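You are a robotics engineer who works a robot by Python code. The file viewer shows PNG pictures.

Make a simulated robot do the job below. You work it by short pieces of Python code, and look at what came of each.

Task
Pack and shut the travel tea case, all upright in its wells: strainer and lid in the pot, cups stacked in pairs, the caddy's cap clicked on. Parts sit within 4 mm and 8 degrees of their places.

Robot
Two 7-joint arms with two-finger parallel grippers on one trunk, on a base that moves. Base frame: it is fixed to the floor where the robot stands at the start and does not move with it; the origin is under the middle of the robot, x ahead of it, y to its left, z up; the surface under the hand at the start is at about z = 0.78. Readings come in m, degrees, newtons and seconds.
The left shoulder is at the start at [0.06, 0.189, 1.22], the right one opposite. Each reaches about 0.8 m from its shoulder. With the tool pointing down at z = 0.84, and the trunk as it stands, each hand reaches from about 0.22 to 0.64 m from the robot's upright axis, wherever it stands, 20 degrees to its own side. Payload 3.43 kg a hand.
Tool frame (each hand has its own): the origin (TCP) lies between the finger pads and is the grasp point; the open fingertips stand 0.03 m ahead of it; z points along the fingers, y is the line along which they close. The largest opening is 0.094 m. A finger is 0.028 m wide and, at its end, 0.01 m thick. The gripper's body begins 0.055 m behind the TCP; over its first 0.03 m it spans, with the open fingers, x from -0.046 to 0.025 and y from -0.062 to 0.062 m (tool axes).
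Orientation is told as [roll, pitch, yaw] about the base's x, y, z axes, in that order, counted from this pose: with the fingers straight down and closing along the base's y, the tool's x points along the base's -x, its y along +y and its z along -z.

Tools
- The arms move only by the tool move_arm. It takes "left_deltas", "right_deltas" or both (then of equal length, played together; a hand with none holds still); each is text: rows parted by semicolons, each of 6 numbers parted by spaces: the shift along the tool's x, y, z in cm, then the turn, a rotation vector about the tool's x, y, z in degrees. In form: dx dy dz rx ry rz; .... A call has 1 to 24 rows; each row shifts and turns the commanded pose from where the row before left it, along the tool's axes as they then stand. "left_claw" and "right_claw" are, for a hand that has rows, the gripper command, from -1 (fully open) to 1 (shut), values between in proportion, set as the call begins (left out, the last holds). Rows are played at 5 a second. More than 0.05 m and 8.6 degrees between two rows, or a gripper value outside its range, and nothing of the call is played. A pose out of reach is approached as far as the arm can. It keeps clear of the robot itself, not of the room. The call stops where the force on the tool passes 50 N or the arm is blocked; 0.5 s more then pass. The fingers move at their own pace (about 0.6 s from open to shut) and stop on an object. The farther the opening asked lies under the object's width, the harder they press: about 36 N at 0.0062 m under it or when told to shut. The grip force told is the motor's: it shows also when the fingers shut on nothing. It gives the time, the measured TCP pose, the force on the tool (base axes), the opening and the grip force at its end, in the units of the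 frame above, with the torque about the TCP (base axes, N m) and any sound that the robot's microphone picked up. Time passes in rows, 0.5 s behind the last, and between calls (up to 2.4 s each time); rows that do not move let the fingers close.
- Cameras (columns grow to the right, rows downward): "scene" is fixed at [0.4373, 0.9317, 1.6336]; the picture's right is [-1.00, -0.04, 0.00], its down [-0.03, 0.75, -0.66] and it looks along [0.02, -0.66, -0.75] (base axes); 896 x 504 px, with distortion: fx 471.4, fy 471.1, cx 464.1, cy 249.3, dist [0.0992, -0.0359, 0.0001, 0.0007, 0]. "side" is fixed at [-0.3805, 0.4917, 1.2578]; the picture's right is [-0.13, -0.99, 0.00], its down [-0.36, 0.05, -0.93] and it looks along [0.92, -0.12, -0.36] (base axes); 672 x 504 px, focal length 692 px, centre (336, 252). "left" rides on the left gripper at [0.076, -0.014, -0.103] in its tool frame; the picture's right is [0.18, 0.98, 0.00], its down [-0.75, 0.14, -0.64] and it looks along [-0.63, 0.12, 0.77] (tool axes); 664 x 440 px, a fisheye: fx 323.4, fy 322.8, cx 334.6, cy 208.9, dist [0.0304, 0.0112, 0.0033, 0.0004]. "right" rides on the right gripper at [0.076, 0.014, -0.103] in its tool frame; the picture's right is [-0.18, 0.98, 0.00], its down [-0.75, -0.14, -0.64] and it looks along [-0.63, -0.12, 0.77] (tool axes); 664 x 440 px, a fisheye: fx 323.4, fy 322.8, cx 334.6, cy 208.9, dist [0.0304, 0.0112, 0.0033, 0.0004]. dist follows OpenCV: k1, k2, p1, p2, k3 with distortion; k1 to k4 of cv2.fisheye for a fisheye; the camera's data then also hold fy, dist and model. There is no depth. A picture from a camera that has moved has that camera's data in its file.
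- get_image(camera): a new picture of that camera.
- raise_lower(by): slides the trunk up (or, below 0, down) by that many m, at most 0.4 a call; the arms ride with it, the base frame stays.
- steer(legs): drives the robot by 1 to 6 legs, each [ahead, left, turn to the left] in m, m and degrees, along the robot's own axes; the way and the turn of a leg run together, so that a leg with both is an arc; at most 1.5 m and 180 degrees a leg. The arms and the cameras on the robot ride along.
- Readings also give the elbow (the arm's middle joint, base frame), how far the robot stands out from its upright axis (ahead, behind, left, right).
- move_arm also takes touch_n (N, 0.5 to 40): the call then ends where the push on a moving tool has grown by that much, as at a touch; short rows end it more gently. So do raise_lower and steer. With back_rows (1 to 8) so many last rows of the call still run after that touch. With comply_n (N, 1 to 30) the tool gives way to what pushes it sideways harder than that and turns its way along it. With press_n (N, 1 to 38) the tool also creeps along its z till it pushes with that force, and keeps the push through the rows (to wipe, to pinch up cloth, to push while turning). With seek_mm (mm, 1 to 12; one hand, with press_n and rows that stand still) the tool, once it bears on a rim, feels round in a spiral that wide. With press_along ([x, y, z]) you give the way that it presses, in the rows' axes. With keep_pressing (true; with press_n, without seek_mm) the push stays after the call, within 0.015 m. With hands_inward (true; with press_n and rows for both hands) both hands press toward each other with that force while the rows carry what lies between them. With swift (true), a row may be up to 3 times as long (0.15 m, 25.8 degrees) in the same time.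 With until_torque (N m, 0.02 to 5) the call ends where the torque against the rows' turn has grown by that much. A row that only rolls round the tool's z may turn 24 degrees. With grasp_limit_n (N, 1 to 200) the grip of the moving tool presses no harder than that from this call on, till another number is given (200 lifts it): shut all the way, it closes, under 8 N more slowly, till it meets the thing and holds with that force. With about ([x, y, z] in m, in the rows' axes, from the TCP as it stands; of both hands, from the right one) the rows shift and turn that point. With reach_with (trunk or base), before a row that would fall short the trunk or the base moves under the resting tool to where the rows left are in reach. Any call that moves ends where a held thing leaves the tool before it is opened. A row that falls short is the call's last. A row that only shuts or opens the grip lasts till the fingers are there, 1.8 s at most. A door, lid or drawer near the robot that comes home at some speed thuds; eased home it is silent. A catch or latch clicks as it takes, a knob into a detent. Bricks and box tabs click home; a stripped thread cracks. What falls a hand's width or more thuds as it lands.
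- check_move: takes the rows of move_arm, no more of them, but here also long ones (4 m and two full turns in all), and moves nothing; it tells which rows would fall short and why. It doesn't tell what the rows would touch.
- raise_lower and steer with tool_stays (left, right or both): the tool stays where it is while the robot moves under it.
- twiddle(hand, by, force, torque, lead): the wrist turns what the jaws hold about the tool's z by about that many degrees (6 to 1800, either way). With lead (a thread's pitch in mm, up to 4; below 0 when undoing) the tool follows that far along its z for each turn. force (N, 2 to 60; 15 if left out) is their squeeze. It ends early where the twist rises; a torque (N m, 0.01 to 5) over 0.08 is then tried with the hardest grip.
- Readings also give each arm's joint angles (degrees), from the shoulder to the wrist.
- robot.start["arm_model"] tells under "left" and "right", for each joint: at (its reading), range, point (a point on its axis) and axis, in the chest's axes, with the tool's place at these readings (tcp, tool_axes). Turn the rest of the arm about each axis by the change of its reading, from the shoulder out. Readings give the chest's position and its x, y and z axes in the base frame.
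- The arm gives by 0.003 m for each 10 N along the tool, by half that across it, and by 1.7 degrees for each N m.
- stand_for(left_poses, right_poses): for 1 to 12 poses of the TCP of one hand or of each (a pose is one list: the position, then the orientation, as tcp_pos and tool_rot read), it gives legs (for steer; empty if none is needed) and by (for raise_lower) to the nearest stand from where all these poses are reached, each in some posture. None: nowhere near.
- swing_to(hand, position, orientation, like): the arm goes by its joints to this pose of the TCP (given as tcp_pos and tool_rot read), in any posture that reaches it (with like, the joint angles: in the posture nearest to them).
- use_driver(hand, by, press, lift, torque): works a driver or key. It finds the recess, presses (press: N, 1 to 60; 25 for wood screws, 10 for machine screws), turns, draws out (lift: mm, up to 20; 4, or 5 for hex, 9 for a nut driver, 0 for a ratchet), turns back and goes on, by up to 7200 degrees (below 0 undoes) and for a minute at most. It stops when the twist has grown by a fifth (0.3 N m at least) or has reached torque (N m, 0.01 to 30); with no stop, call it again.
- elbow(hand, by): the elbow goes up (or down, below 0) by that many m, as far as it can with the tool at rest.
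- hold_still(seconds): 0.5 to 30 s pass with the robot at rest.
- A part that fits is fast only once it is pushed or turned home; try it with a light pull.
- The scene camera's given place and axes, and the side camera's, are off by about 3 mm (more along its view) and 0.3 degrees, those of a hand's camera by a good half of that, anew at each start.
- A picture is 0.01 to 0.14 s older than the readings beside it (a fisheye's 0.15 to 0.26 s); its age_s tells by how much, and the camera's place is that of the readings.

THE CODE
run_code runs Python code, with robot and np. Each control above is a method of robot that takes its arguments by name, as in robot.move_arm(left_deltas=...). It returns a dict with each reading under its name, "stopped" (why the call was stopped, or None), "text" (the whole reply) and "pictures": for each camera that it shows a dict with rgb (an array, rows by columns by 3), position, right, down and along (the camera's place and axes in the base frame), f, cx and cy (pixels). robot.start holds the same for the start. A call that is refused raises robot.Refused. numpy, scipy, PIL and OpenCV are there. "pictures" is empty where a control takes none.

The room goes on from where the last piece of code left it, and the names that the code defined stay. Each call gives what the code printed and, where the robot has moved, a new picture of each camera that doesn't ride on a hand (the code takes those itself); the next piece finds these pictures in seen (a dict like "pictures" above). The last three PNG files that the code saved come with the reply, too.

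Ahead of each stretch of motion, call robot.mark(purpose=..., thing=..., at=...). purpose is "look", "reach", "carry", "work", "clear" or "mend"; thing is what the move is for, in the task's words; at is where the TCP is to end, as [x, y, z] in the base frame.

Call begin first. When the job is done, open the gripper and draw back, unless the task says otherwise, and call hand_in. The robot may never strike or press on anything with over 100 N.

Request:
begin()

```text
The code runs in /workdir/runs/start0.
time: 0.0
left_tcp_pos: [0.2393, 0.5011, 1.0186]
left_tool_rot: [-0.1, 0.0, 0.0]
left_wrist_force: [0.1, 0.8, -0.1]
left_wrist_torque: [-0.01, 0.0, 0.01]
left_finger_gap: 0.0937
left_gripper_force: 0.0
left_joint angles: [60.2, 21.3, 27.4, 103.3, 0.0, 28.0, -60.2]
left_elbow: [0.1589, 0.3613, 1.4468]
right_tcp_pos: [0.3281, -0.1205, 1.0611]
right_tool_rot: [-0.1, -0.1, 0.0]
right_wrist_force: [-0.1, 0.1, 0.3]
right_wrist_torque: [0.0, 0.01, -0.02]
right_finger_gap: 0.0942
right_gripper_force: 0.0
right_joint angles: [-14.4, 7.4, 23.0, 124.6, 0.0, 25.0, 14.4]
right_elbow: [0.1879, -0.1578, 1.4961]
trunk travel left (down, up): [-0.792, 0.198]
robot x, y, heading: [0.004, 0.0016, -0.0]
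stands out: [0.378, 0.23, 0.562, 0.267]
chest position: [0.0014, 0.0019, 1.2195]
chest axes: [[1.0, 0.0, -0.0008], [0.0, 1.0, -0.0011], [0.0008, 0.0011, 1.0]]
at 0 s; pictures: scene, side
```

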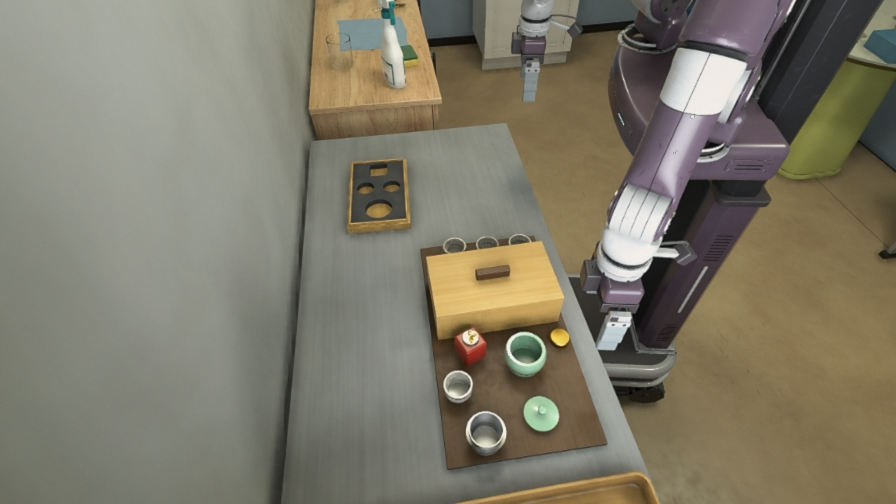

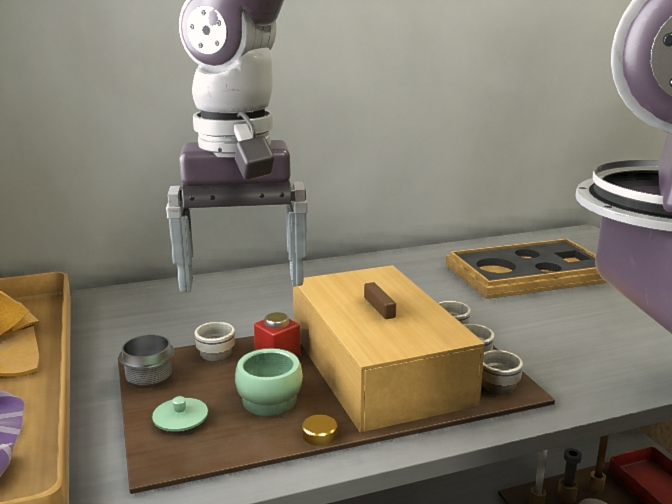

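```python
from PIL import Image
import cv2, json
print(robot.start.keys())
P={}
for c in ['scene','side','left','right']:
    r=robot.get_image(camera=c)
    P[c]=r['pictures'][c]
    print(c,{k:v for k,v in P[c].items() if k!='rgb'})
def crop(p,box,s,name):
    im=Image.fromarray(p['rgb'] if isinstance(p,dict) else p).crop(box)
    im=im.resize((int(im.width*s),int(im.height*s)),Image.BICUBIC); im.save(name)
crop(P['scene'],(400,220,640,480),4,'a.png')
crop(P['left'],(0,0,664,440),1.6,'b.png')
crop(P['right'],(0,0,664,440),1.6,'c.png')
print(robot.start['arm_model'])
```

```text
dict_keys(['stopped', 'text', 'time', 'left_tcp_pos', 'left_tool_rot', 'left_wrist_force', 'left_wrist_torque', 'left_finger_gap', 'left_gripper_force', 'left_joint angles', 'left_elbow', 'right_tcp_pos', 'right_tool_rot', 'right_wrist_force', 'right_wrist_torque', 'right_finger_gap', 'right_gripper_force', 'right_joint angles', 'right_elbow', 'trunk travel left (down, up)', 'robot x, y, heading', 'stands out', 'chest position', 'chest axes', 'pictures', 'arm_model'])
scene {'position': array([0.4373, 0.9317, 1.6336]), 'right': array([-0.9993, -0.0376,  0.    ]), 'down': array([-0.0283,  0.751 , -0.6597]), 'along': array([ 0.0248, -0.6592, -0.7515]), 'f': 471.4, 'cx': 464.1, 'cy': 249.3, 'fy': 471.1, 'dist': array([ 0.0992, -0.0359,  0.0001,  0.0007,  0.    ]), 'model': 'radial', 'age_s': 0.122}
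side {'position': array([-0.3805,  0.4917,  1.2578]), 'right': array([-0.1321, -0.9912,  0.    ]), 'down': array([-0.3571,  0.0476, -0.9329]), 'along': array([ 0.9247, -0.1232, -0.3602]), 'f': 692.4, 'cx': 336.0, 'cy': 252.0, 'age_s': 0.106}
left {'position': array([0.1616, 0.4853, 1.1197]), 'right': array([-1.842e-01,  9.829e-01, -8.000e-04]), 'down': array([0.7551, 0.142 , 0.64  ]), 'along': array([ 0.6291,  0.1173, -0.7683]), 'f': 323.4, 'cx': 334.6, 'cy': 208.9, 'fy': 322.8, 'dist': array([0.0304, 0.0112, 0.0033, 0.0004]), 'model': 'fisheye', 'age_s': 0.247}
right {'position': array([ 0.2531, -0.1047,  1.1635]), 'right': array([ 0.185 ,  0.9827, -0.0021]), 'down': array([ 0.7542, -0.1407,  0.6414]), 'along': array([ 0.6301, -0.1202, -0.7671]), 'f': 323.4, 'cx': 334.6, 'cy': 208.9, 'fy': 322.8, 'dist': array([0.0304, 0.0112, 0.0033, 0.0004]), 'model': 'fisheye', 'age_s': 0.179}
{'left': {'at': [60.16, 21.28, 27.41, 103.32, 0.0, 27.99, -60.17], 'range': [[-129.0, 129.0], [-18.0, 155.0], [-26.0, 95.0], [2.0, 147.0], [-164.0, 164.0], [-115.0, 55.0], [-172.0, 172.0]], 'point': [[0.0591, 0.1876, -0.0993], [0.059, 0.1875, 0.0007], [0.0876, 0.2373, 0.1487], [0.1582, 0.3605, 0.2276], [0.1937, 0.4224, 0.1676], [0.2368, 0.4974, 0.0052], [0.2369, 0.4975, -0.0648]], 'axis': [[-0.0008, -0.0011, 1.0], [-0.8674, 0.4975, -0.0001], [-0.8674, 0.4975, -0.0001], [-0.8674, 0.4975, -0.0001], [-0.2341, -0.408, 0.8824], [-0.8674, 0.4975, -0.0001], [-0.0008, -0.0011, 1.0]], 'slides': [False, False, False, False, False, False, False], 'tcp': [0.237, 0.4976, -0.1998], 'tool_axes': [[-1.0, 0.0, -0.0008], [0.0, 1.0, 0.0011], [0.0008, 0.0011, -1.0]]}, 'right': {'at': [-14.36, 7.36, 23.0, 124.59, -0.01, 25.05, 14.36], 'range': [[-129.0, 129.0], [-18.0, 155.0], [-26.0, 95.0], [2.0, 147.0], [-164.0,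 164.0], [-115.0, 55.0], [-172.0, 172.0]], 'point': [[0.0591, -0.1901, -0.0998], [0.059, -0.1902, 0.0002], [0.0786, -0.1853, 0.1577], [0.1853, -0.1581, 0.2773], [0.2513, -0.1412, 0.2136], [0.3268, -0.1217, 0.0471], [0.3269, -0.1216, -0.0229]], 'axis': [[0.0008, 0.0011, -1.0], [-0.248, 0.9688, 0.0009], [-0.248, 0.9688, 0.0009], [-0.248, 0.9688, 0.0009], [0.4109, 0.106, -0.9055], [-0.2481, 0.9687, 0.0008], [0.0008, 0.0011, -1.0]], 'slides': [False, False, False, False, False, False, False], 'tcp': [0.327, -0.1215, -0.1579], 'tool_axes': [[-1.0, 0.0, -0.0008], [0.0, 1.0, 0.0011], [0.0008, 0.0011, -1.0]]}}
at 0 s; pictures: a.png, b.png, c.png
```

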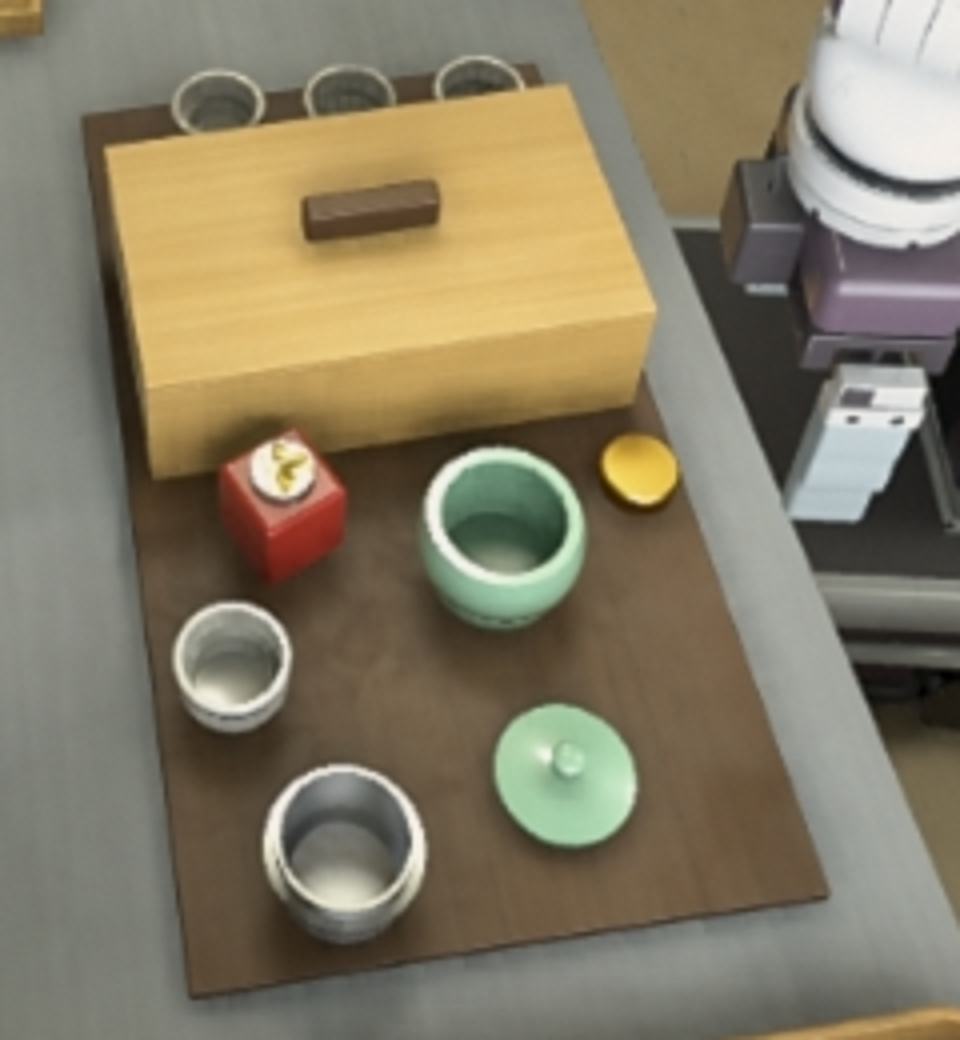

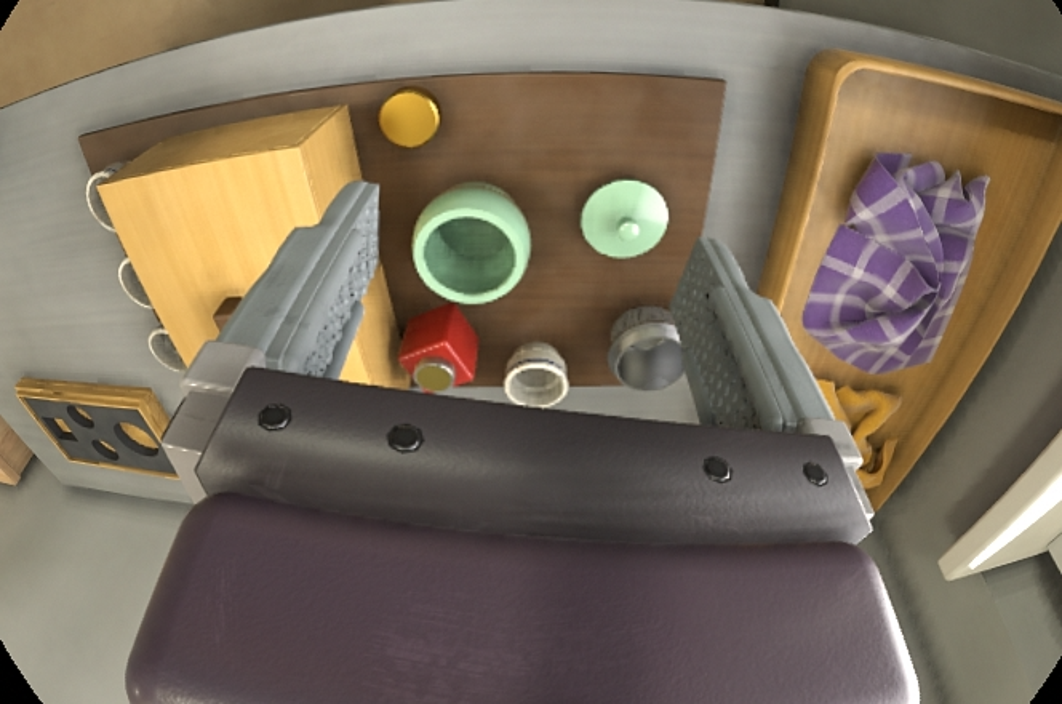

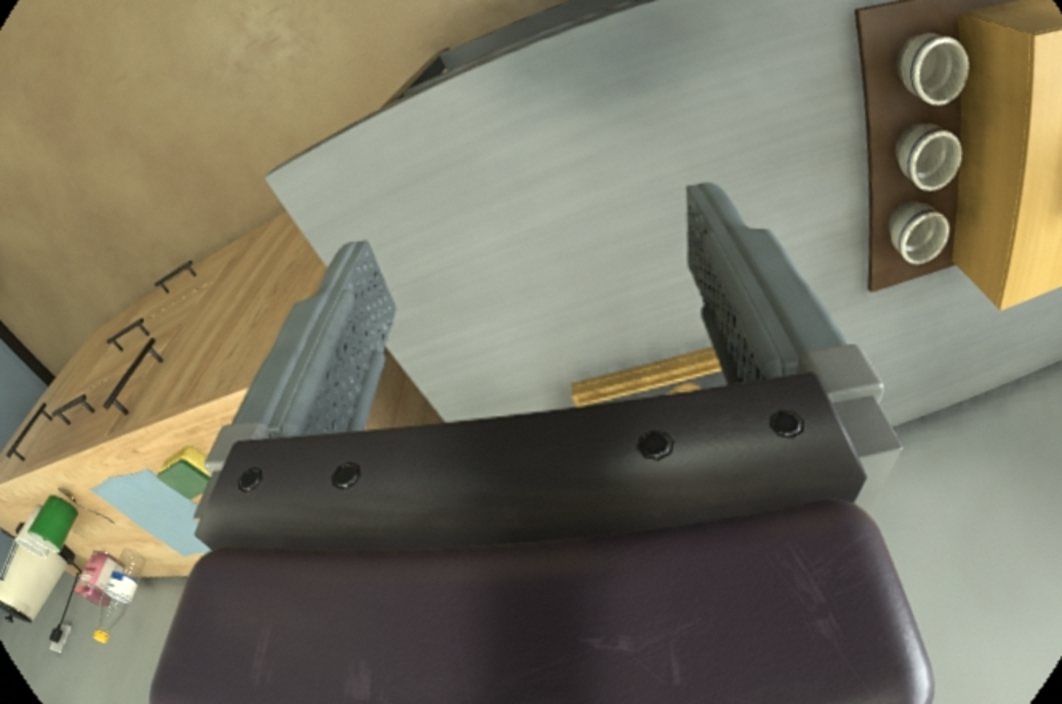

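```python
crop(P['scene'],(335,145,425,245),10,'a.png')
crop(P['side'],(100,290,360,470),5,'b.png')
crop(P['side'],(420,220,620,420),6,'c.png')
```

```text
at 0 s; pictures: a.png, b.png, c.png
```

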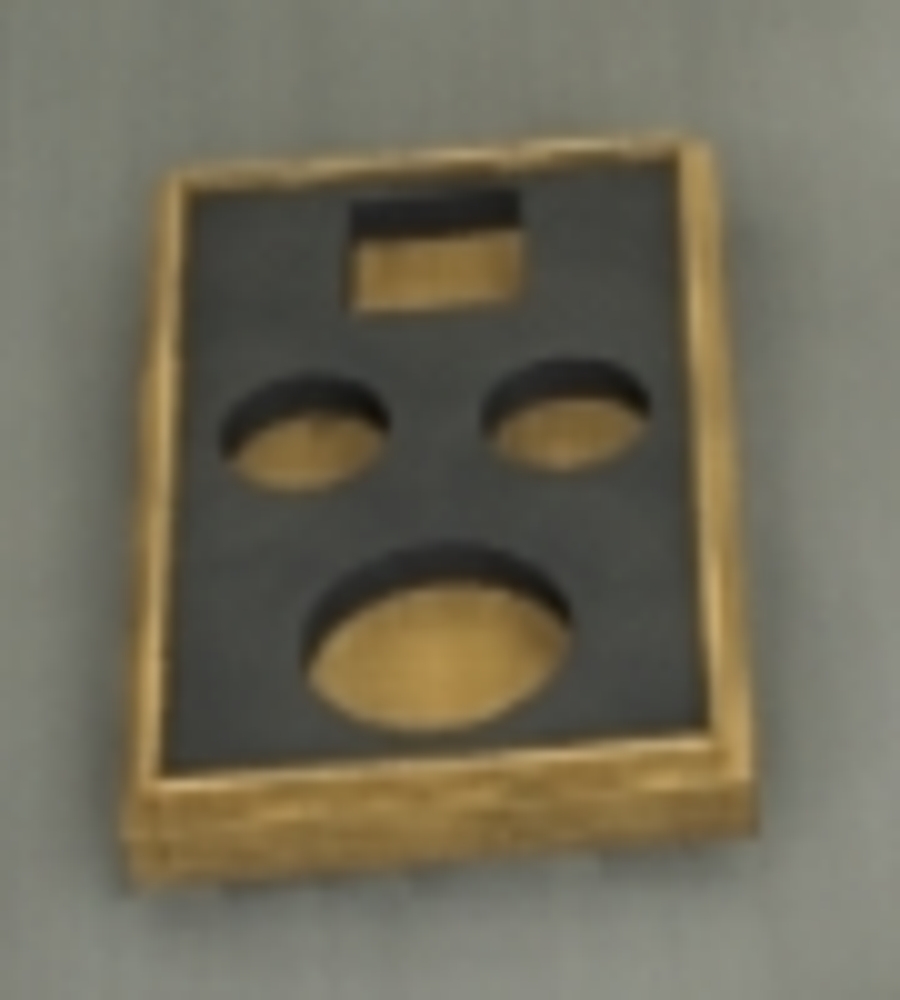

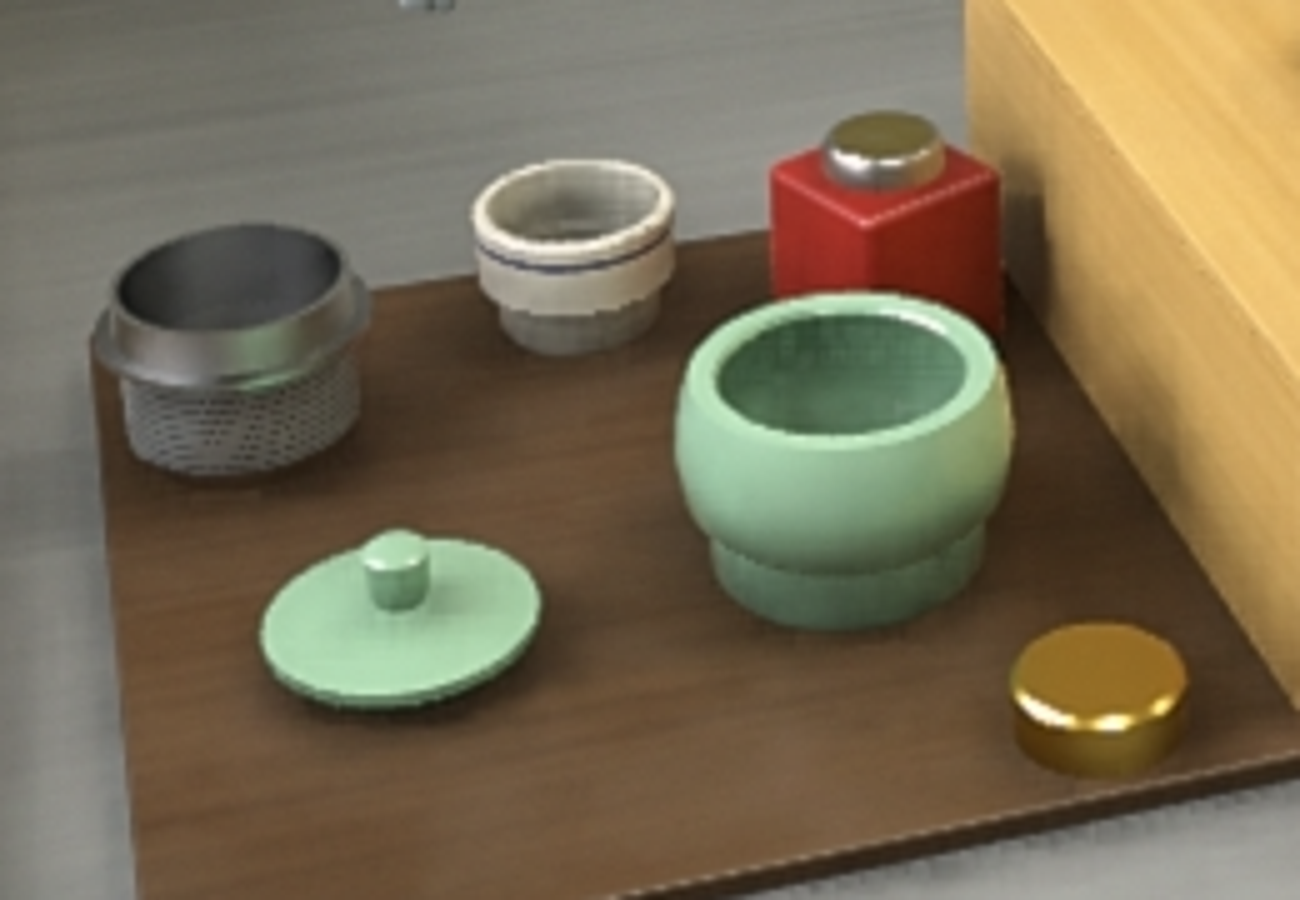

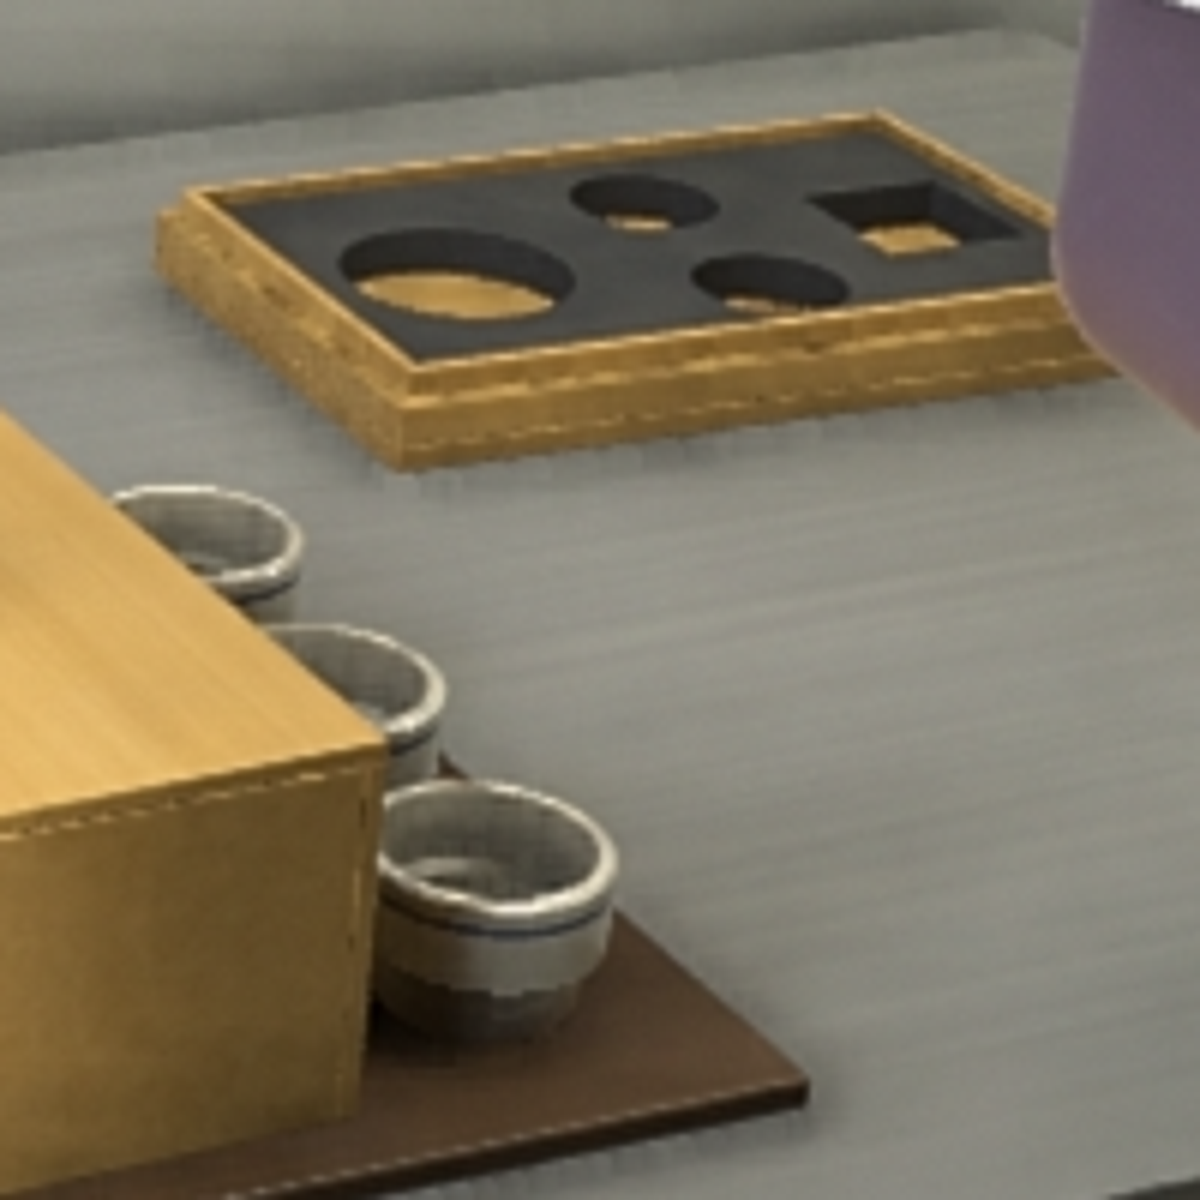

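```python
from scipy.optimize import least_squares
from scipy.spatial.transform import Rotation as Rot
def Rm(p):
    R=np.array([p['right'],p['down'],p['along']],float)
    u,s,vt=np.linalg.svd(R); return u@vt
def proj(p,X):
    X=np.atleast_2d(np.array(X,float)); c=(X-p['position'])@Rm(p).T
    fx=p['f']; fy=p.get('fy',fx); m=p.get('model')
    if m=='fisheye':
        r=np.hypot(c[:,0],c[:,1]); th=np.arctan2(r,c[:,2]); k=p['dist']
        td=th*(1+k[0]*th**2+k[1]*th**4+k[2]*th**6+k[3]*th**8)
        x=c[:,0]/np.maximum(r,1e-12)*td; y=c[:,1]/np.maximum(r,1e-12)*td
    else:
        x=c[:,0]/c[:,2]; y=c[:,1]/c[:,2]
        if m=='radial':
            k1,k2,p1,p2,k3=p['dist']; r2=x*x+y*y; d=1+k1*r2+k2*r2**2+k3*r2**3
            x,y=x*d+2*p1*x*y+p2*(r2+2*x*x), y*d+p1*(r2+2*y*y)+2*p2*x*y
    return np.stack([fx*x+p['cx'],fy*y+p['cy']],1)
def ray(p,uv):
    fx=p['f']; fy=p.get('fy',fx); m=p.get('model')
    x=(uv[0]-p['cx'])/fx; y=(uv[1]-p['cy'])/fy
    if m=='fisheye':
        td=np.hypot(x,y); th=td; k=p['dist']
        for i in range(30): th=td/(1+k[0]*th**2+k[1]*th**4+k[2]*th**6+k[3]*th**8)
        d=np.array([x/max(td,1e-12)*np.sin(th),y/max(td,1e-12)*np.sin(th),np.cos(th)])
    else:
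        if m=='radial':
            k1,k2,p1,p2,k3=p['dist']; x0,y0=x,y
            for i in range(30):
                r2=x*x+y*y; dd=1+k1*r2+k2*r2**2+k3*r2**3
                x,y=(x0-2*p1*x*y-p2*(r2+2*x*x))/dd,(y0-p1*(r2+2*y*y)-2*p2*x*y)/dd
        d=np.array([x,y,1.]); d/=np.linalg.norm(d)
    return Rm(p).T@d
def onz(p,uv,z):
    d=ray(p,uv); return p['position']+d*(z-p['position'][2])/d[2]
def tri(obs):
    A=np.zeros((3,3)); b=np.zeros(3)
    for p,uv in obs:
        d=ray(p,uv); M=np.eye(3)-np.outer(d,d); A+=M; b+=M@p['position']
    X=np.linalg.solve(A,b)
    return X.round(4),[ (proj(p,X)[0]-uv).round(1).tolist() for p,uv in obs]
np.set_printoptions(precision=4,suppress=True,linewidth=160)
S,D,L0,R0=P['scene'],P['side'],P['left'],P['right']
def cp(box,s,u,v): return np.array([box[0]+u/s-0.5,box[1]+v/s-0.5])
sa=lambda u,v:cp((400,220),4,u,v)
sb=lambda u,v:cp((335,145),10,u,v)
da=lambda u,v:cp((100,290),5,u,v)
db=lambda u,v:cp((420,220),6,u,v)
h=lambda u,v:cp((0,0),1.6,u,v)
print('mat near-left',tri([(S,sa(829,895)),(D,(130,486.5)),(L0,h(725,80))]))
print('mat near-right',tri([(S,sa(538,64)),(D,db(808,1078)),(L0,h(79,136)),(R0,h(857,10))]))
print('mat far-right',tri([(S,sa(82,116)),(R0,h(870,291))]))
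print('cover top near-left',tri([(S,sa(656,307)),(D,(361.5,366)),(L0,h(301,146))]))
print('cover top near-right',tri([(S,sa(568,86)),(D,db(385,745)),(L0,h(98,185)),(R0,h(1033,33))]))
print('cover top far-left',tri([(S,sa(144,388)),(D,(293,287))]))
print('cover top far-right',tri([(S,sa(104,148)),(D,(393,265.5)),(R0,h(1002,309))]))
print('cover bot near-left',tri([(S,sa(635,402)),(D,(361,432)),(L0,h(348,105))]))
print('case lip near-left',tri([(S,sb(715,738)),(D,db(415,368))]))
print('case lip far-left',tri([(S,sb(153,783)),(D,db(188,191))]))
print('case lip far-right',tri([(S,sb(177,180)),(D,db(878,113))]))
print('case bot near-left',tri([(S,sb(757,835)),(D,db(402,472))]))
print('pot well',tri([(S,sb(437,636)),(D,db(457,273))]))
print('cup well far',tri([(S,sb(305,431)),(D,db(645,202))]))
print('cup well near',tri([(S,sb(567,413)),(D,db(771,284))]))
print('caddy well',tri([(S,sb(437,250)),(D,db(912,217))]))
print('pot rim',tri([(S,sa(503,516)),(D,da(842,370)),(L0,h(470,256))]))
print('strainer rim',tri([(S,sa(345,836)),(D,da(230,277)),(L0,h(652,363))]))
print('cup4 rim',tri([(S,sa(233,657)),(D,da(574,208)),(L0,h(536,384))]))
print('caddy top',tri([(S,sa(283,468)),(D,da(883,136)),(L0,h(434,376))]))
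print('cap top',tri([(S,sa(640,468)),(D,da(1099,670)),(L0,h(408,119))]))
print('knob top',tri([(S,sa(569,757)),(D,da(396,549)),(L0,h(629,230))]))
print('cup1',tri([(S,sa(479,86)),(D,db(492,848)),(R0,h(940,70))]))
print('cup2',tri([(S,sa(349,96)),(R0,h(934,159))]))
print('cup3',tri([(S,sa(218,103)),(R0,h(923,236))]))
```

```text
mat near-left (array([0.2025, 0.6213, 0.7859]), [[-0.5, -2.1], [0.7, 3.5], [3.4, 2.7]])
mat near-right (array([0.2987, 0.1316, 0.7833]), [[-1.4, -0.8], [1.3, 3.1], [-0.2, 0.3], [2.6, -0.8]])
mat far-right (array([0.5728, 0.1827, 0.7788]), [[-0.3, -0.2], [0.1, -0.5]])
cover top near-left (array([0.2621, 0.3792, 0.873 ]), [[0.3, -0.3], [-0.8, 1.1], [-0.9, 1.3]])
cover top near-right (array([0.2968, 0.2284, 0.8684]), [[-1.2, -0.6], [1.0, 2.7], [-0.0, -0.1], [2.6, -0.2]])
cover top far-left (array([0.511 , 0.4323, 0.8622]), [[0.2, 1.1], [1.2, -0.9]])
cover top far-right (array([0.5448, 0.2832, 0.8691]), [[-0.4, -0.5], [0.3, 1.6], [1.0, 0.6]])
cover bot near-left (array([0.2614, 0.379 , 0.7895]), [[-0.4, -0.7], [-1.0, 0.5], [0.3, -0.5]])
case lip near-left (array([0.612 , 0.1093, 0.8074]), [[-0.0, -0.3], [-0.4, 0.4]])
case lip far-left (array([0.7457, 0.1332, 0.8095]), [[-0.0, -0.1], [-0.1, 0.1]])
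case lip far-right (array([ 0.7851, -0.1021,  0.8077]), [[-0.0, -0.7], [-0.7, 0.7]])
case bot near-left (array([0.6035, 0.1144, 0.7799]), [[-0.0, -0.7], [-0.8, 0.8]])
pot well (array([0.6876, 0.0702, 0.8023]), [[-0.0, -0.5], [-0.5, 0.5]])
cup well far (array([ 0.7341, -0.0055,  0.8026]), [[-0.0, -0.5], [-0.5, 0.5]])
cup well near (array([ 0.6664, -0.0158,  0.8027]), [[-0.0, -0.5], [-0.6, 0.6]])
caddy well (array([ 0.7107, -0.0796,  0.8032]), [[0.0, -0.3], [-0.3, 0.4]])
pot rim (array([0.3382, 0.4766, 0.8383]), [[0.4, -0.9], [0.4, 2.0], [1.3, 2.4]])
strainer rim (array([0.4122, 0.626 , 0.8323]), [[0.1, -1.0], [1.2, 2.9], [1.9, 2.8]])
cup4 rim (array([0.463 , 0.5433, 0.8199]), [[0.3, -0.8], [0.8, 2.5], [1.4, 2.6]])
caddy top (array([0.4424, 0.4608, 0.8468]), [[0.5, -0.6], [0.7, 2.1], [1.0, 2.6]])
cap top (array([0.2643, 0.4245, 0.8017]), [[0.0, -1.3], [-0.0, 1.5], [2.0, 1.1]])
knob top (array([0.3129, 0.5796, 0.8135]), [[0.1, -1.3], [0.8, 2.6], [2.2, 2.5]])
cup1 (array([0.3384, 0.1866, 0.8197]), [[-0.7, -0.2], [1.5, 1.8], [2.0, 0.3]])
cup2 (array([0.4128, 0.1945, 0.8163]), [[-0.3, -0.1], [0.1, -0.5]])
cup3 (array([0.4886, 0.202 , 0.8152]), [[-0.1, -0.1], [0.1, -0.2]])
at 0 s; pictures: none, as the robot has not moved
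```

```python
crop(S,(500,0,896,504),2.5,'a.png')
crop(D,(400,300,672,504),4,'b.png')
crop(R0,(150,0,450,150),4,'c.png')
r=robot.get_image(camera='left'); print(r['text'])
for uv in [(507,123.5),(566,283),(640,455),(310,141),(283,500)]: print(uv,onz(S,uv,0.78))
for uv in [(672,397),(400,451),(130,499)]: print(uv,onz(D,uv,0.78))
for uv in [h(266,176),h(450,78),h(655,0)]: print(uv,onz(R0,uv,0.78))
LP=[[0.338,0.477,0.83,0,0,0],[0.412,0.626,0.84,0,0,0],[0.463,0.543,0.83,0,0,0],[0.264,0.424,0.82,0,0,0],[0.688,0.07,0.84,0,0,0],[0.734,-0.005,0.83,0,0,0],[0.711,-0.08,0.84,0,0,0]]
print(robot.stand_for(left_poses=LP))
print(robot.stand_for(left_poses=LP,right_poses=[[0.338,0.187,0.83,0,0,90],[0.734,-0.005,0.83,0,0,0]]))
```

```text
taken
(507, 123.5) [ 0.3516 -0.3437  0.78  ]
(566, 283) [0.232  0.2754 0.78  ]
(640, 455) [0.148  0.6389 0.78  ]
(310, 141) [ 0.9385 -0.2273  0.78  ]
(283, 500) [0.7361 0.7293 0.78  ]
(672, 397) [ 0.2953 -0.0194  0.78  ]
(400, 451) [0.2353 0.3387 0.78  ]
(130, 499) [0.1963 0.6218 0.78  ]
[165.75 109.5 ] [ 0.354  -0.3565  0.78  ]
[280.75  48.25] [ 0.3174 -0.1812  0.78  ]
[408.875  -0.5  ] [ 0.2863 -0.0283  0.78  ]
{'stopped': None, 'text': 'legs: None\nby: None', 'legs': None, 'by': None, 'pictures': {}}
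{'stopped': None, 'text': 'legs: None\nby: None', 'legs': None, 'by': None, 'pictures': {}}
at 0 s; pictures: scene, side, a.png, b.png, c.png
```

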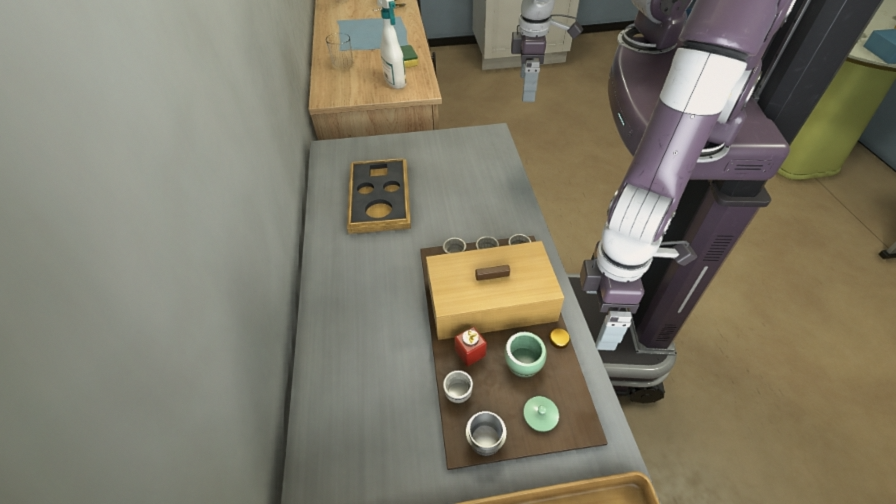

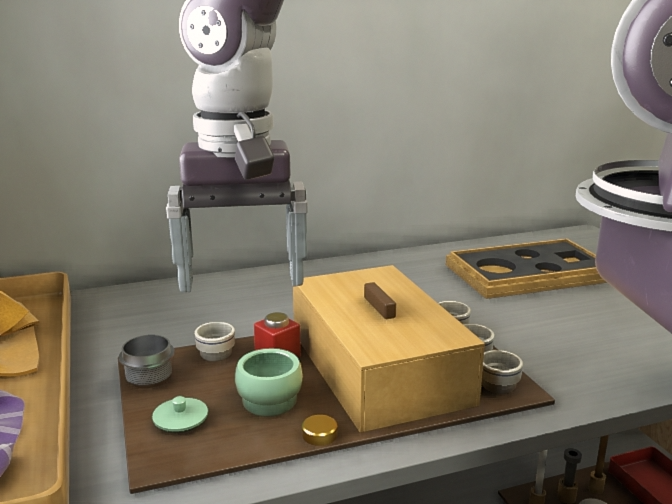

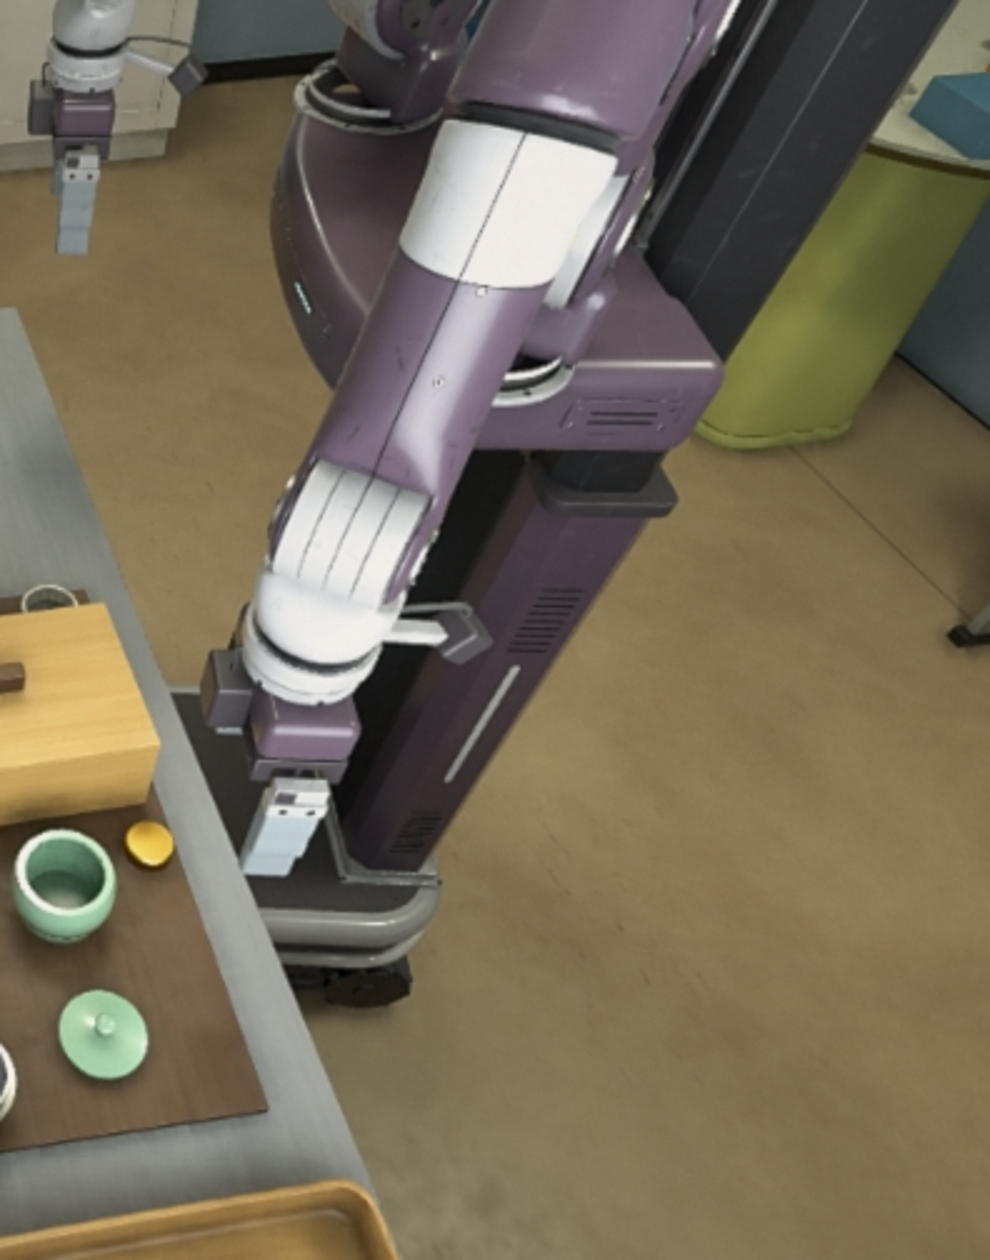

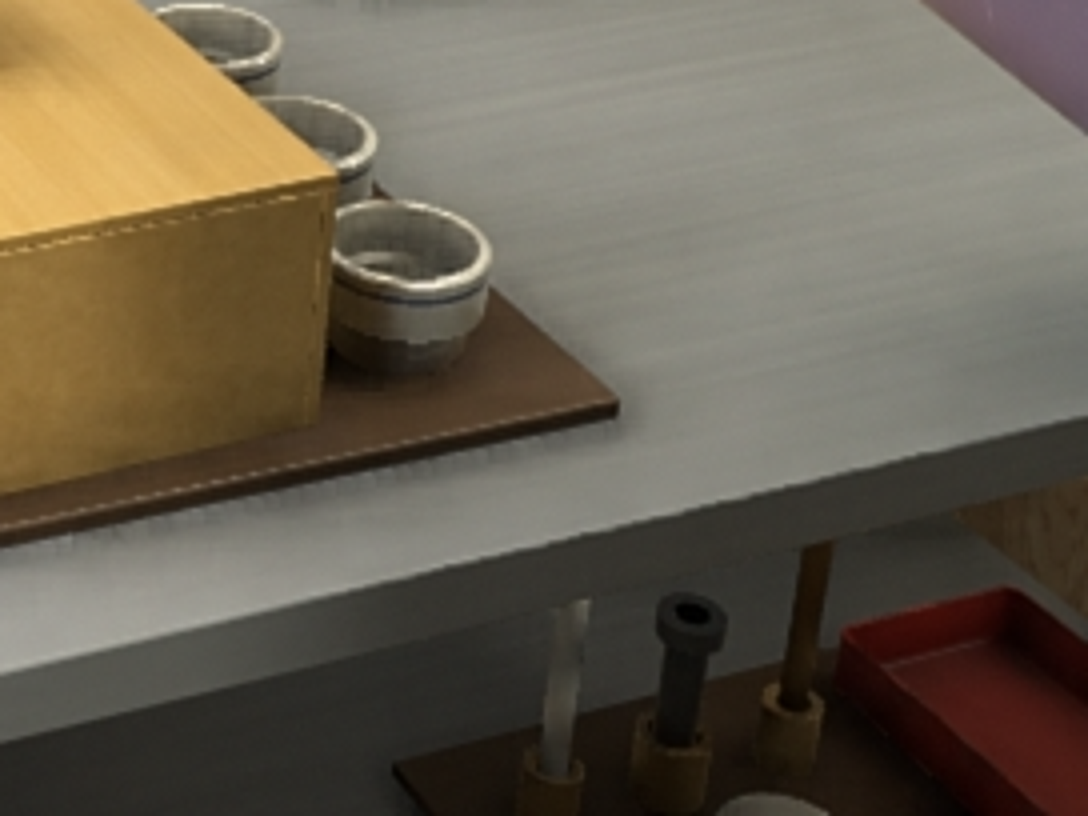

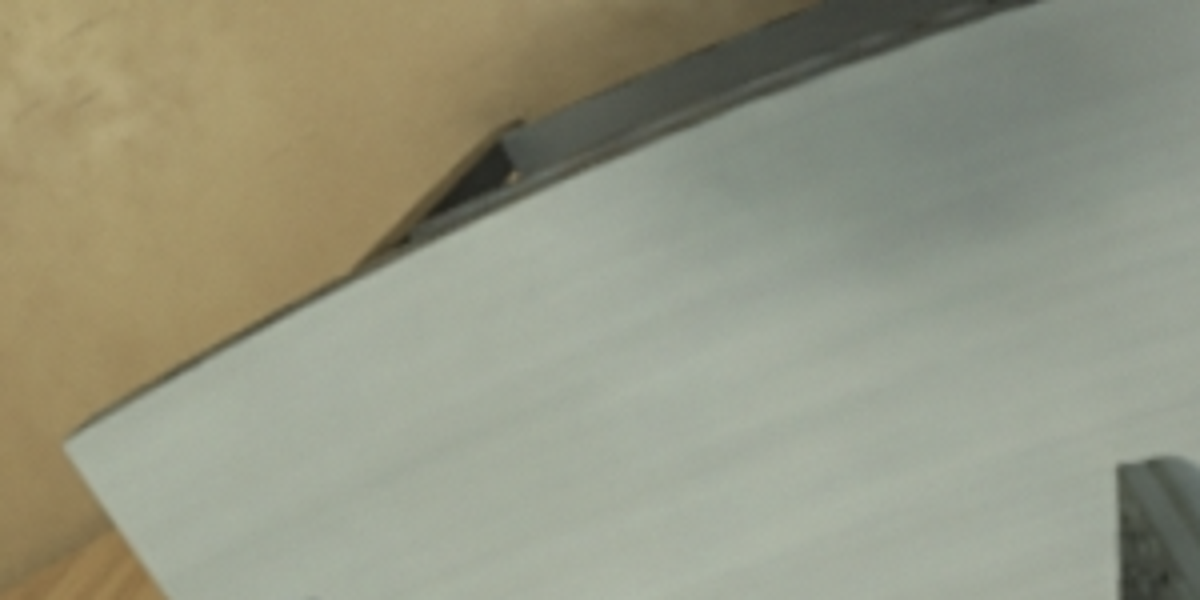

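```python
crop(S,(550,260,700,420),7,'a.png')
for uv,z in [((648,402),0.0),((664,394),0.06),((631,395),0.06),((676,352),0.25),((640,378),0.22),((568,276),0.25),((568,276),0.2),((882,256),0.0),((800,179),0)]: print(uv,onz(S,uv,z))
rc=lambda u,v:cp((150,0),4,u,v)
TH=np.radians(11.5); nU=np.array([np.cos(TH),np.sin(TH)]); nV=np.array([-np.sin(TH),np.cos(TH)])
def uvt(X): return np.array([X[:2]@nU,X[:2]@nV]).round(4)
for uv in [rc(520,120),rc(500,130),rc(815,0),rc(510,175),rc(425,220)]:
    print([ (z,uvt(onz(R0,uv,z)).tolist()) for z in (0,0.1,0.2,0.4)])
print(uvt(onz(R0,rc(63,443),0.78)),uvt(onz(R0,rc(1045,0),0.78)))
for pts in ([[0.734,-0.005,0.84,0,0,0]],[[0.734,-0.005,0.84,0,0,0],[0.338,0.477,0.84,0,0,0]],[[0.734,-0.005,0.84,0,0,0],[0.463,0.543,0.84,0,0,0]]):
    print(robot.stand_for(left_poses=pts)['text'],robot.stand_for(right_poses=pts)['text'])
print(robot.check_move(right_deltas="0 -7 22 0 0 0;-24 0 0 0 0 0;-1 0 0 0 0 0;-1 0 0 0 0 0;-1 0 0 0 0 0;-1 0 0 0 0 0;-1 0 0 0 0 0;-1 0 0 0 0 0;-1 0 0 0 0 0;-1 0 0 0 0 0")['text'])
```

```text
(648, 402) [-0.1837  0.1909 -0.    ]
(664, 394) [-0.2212  0.1865  0.06  ]
(631, 395) [-0.1092  0.1965  0.06  ]
(676, 352) [-0.2148  0.1321  0.25  ]
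(640, 378) [-0.0932  0.2133  0.22  ]
(568, 276) [ 0.0937 -0.1649  0.25  ]
(568, 276) [ 0.0813 -0.2046  0.2   ]
(882, 256) [-1.316  -0.5309  0.    ]
(800, 179) [-1.1914 -1.0395  0.    ]
[(0, [0.3087, -0.3937]), (0.1, [0.3017, -0.3731]), (0.2, [0.2947, -0.3524]), (0.4, [0.2807, -0.311])]
[(0, [0.3093, -0.4135]), (0.1, [0.3022, -0.3911]), (0.2, [0.2952, -0.3687]), (0.4, [0.281, -0.324])]
[(0, [0.3104, -0.1228]), (0.1, [0.3033, -0.1254]), (0.2, [0.2961, -0.128]), (0.4, [0.2818, -0.1332])]
[(0, [0.3498, -0.4234]), (0.1, [0.3393, -0.4002]), (0.2, [0.3287, -0.3769]), (0.4, [0.3076, -0.3305])]
[(0, [0.3538, -0.5116]), (0.1, [0.3429, -0.4808]), (0.2, [0.332, -0.4499]), (0.4, [0.3102, -0.3883])]
[ 0.2763 -0.4213] [ 0.2755 -0.0827]
legs: [[0.0, 0.0, -60.0]]
by: -0.1 legs: [[0.075, -0.15, 0.0], [0.0, 0.0, 90.0]]
by: -0.2
legs: [[0.0, 0.075, 0.0], [0.0, 0.0, -60.0]]
by: -0.1 legs: [[0.0, 0.0, 90.0]]
by: -0.1
legs: [[0.0, 0.075, 0.0], [0.0, 0.0, -60.0]]
by: -0.1 legs: [[0.0, 0.0, 90.0]]
by: -0.1
right hand would fall short: row 8, 9, 10 (row 8: joint 6 at its end (1 is at the shoulder); short by 0.007 m and 0.0 degrees; no clear posture reaches the last pose from here; it does with the base 0.1 m ahead and 0.0 to the left; it does with the tool turned by [0.0, -30.0, 0.0] degrees about the base axes; with reach_with the robot looks for a place from which the rows are in reach)
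at 0 s; pictures: scene, side, a.png
```

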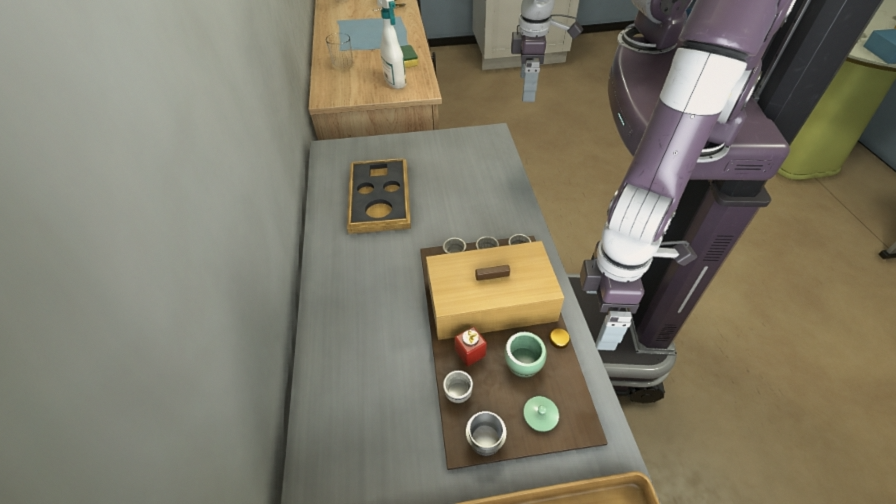

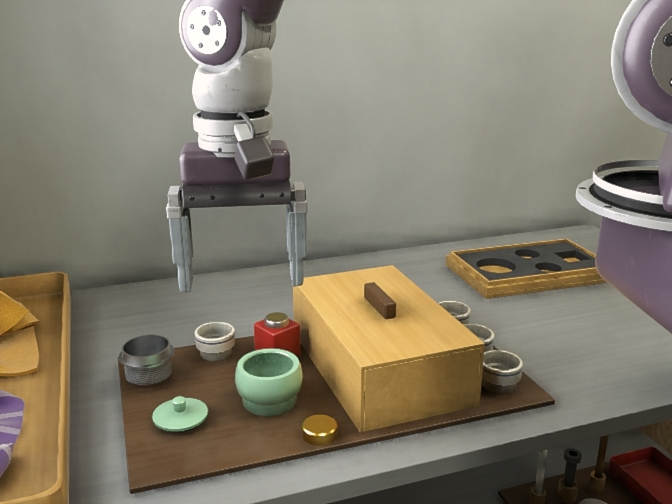

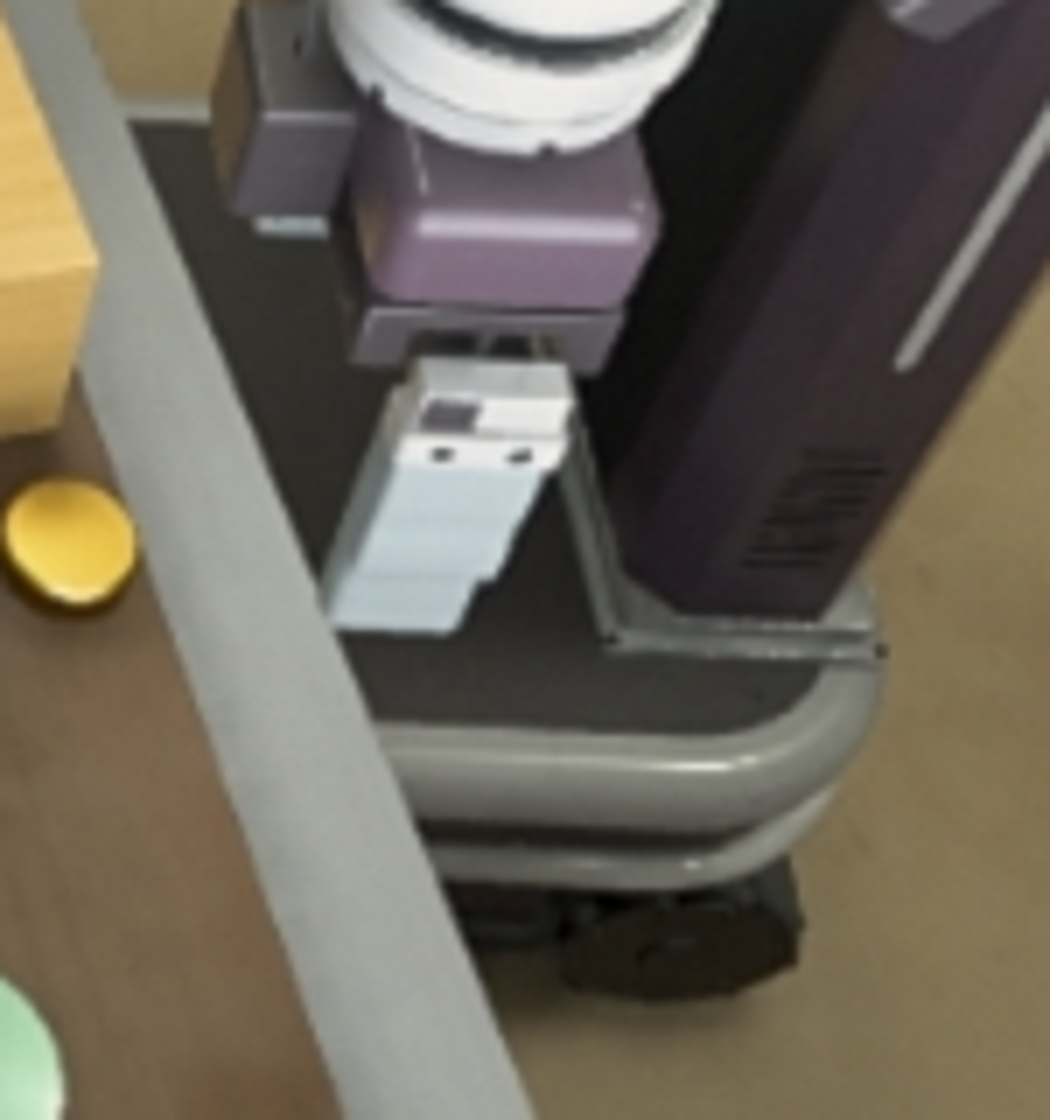

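```python
crop(L0,(220,40,460,270),5,'a.png')
crop(R0,(520,0,664,200),6,'b.png')
crop(L0,(0,220,130,310),9,'c.png')
```

```text
at 0 s; pictures: a.png, b.png, c.png
```

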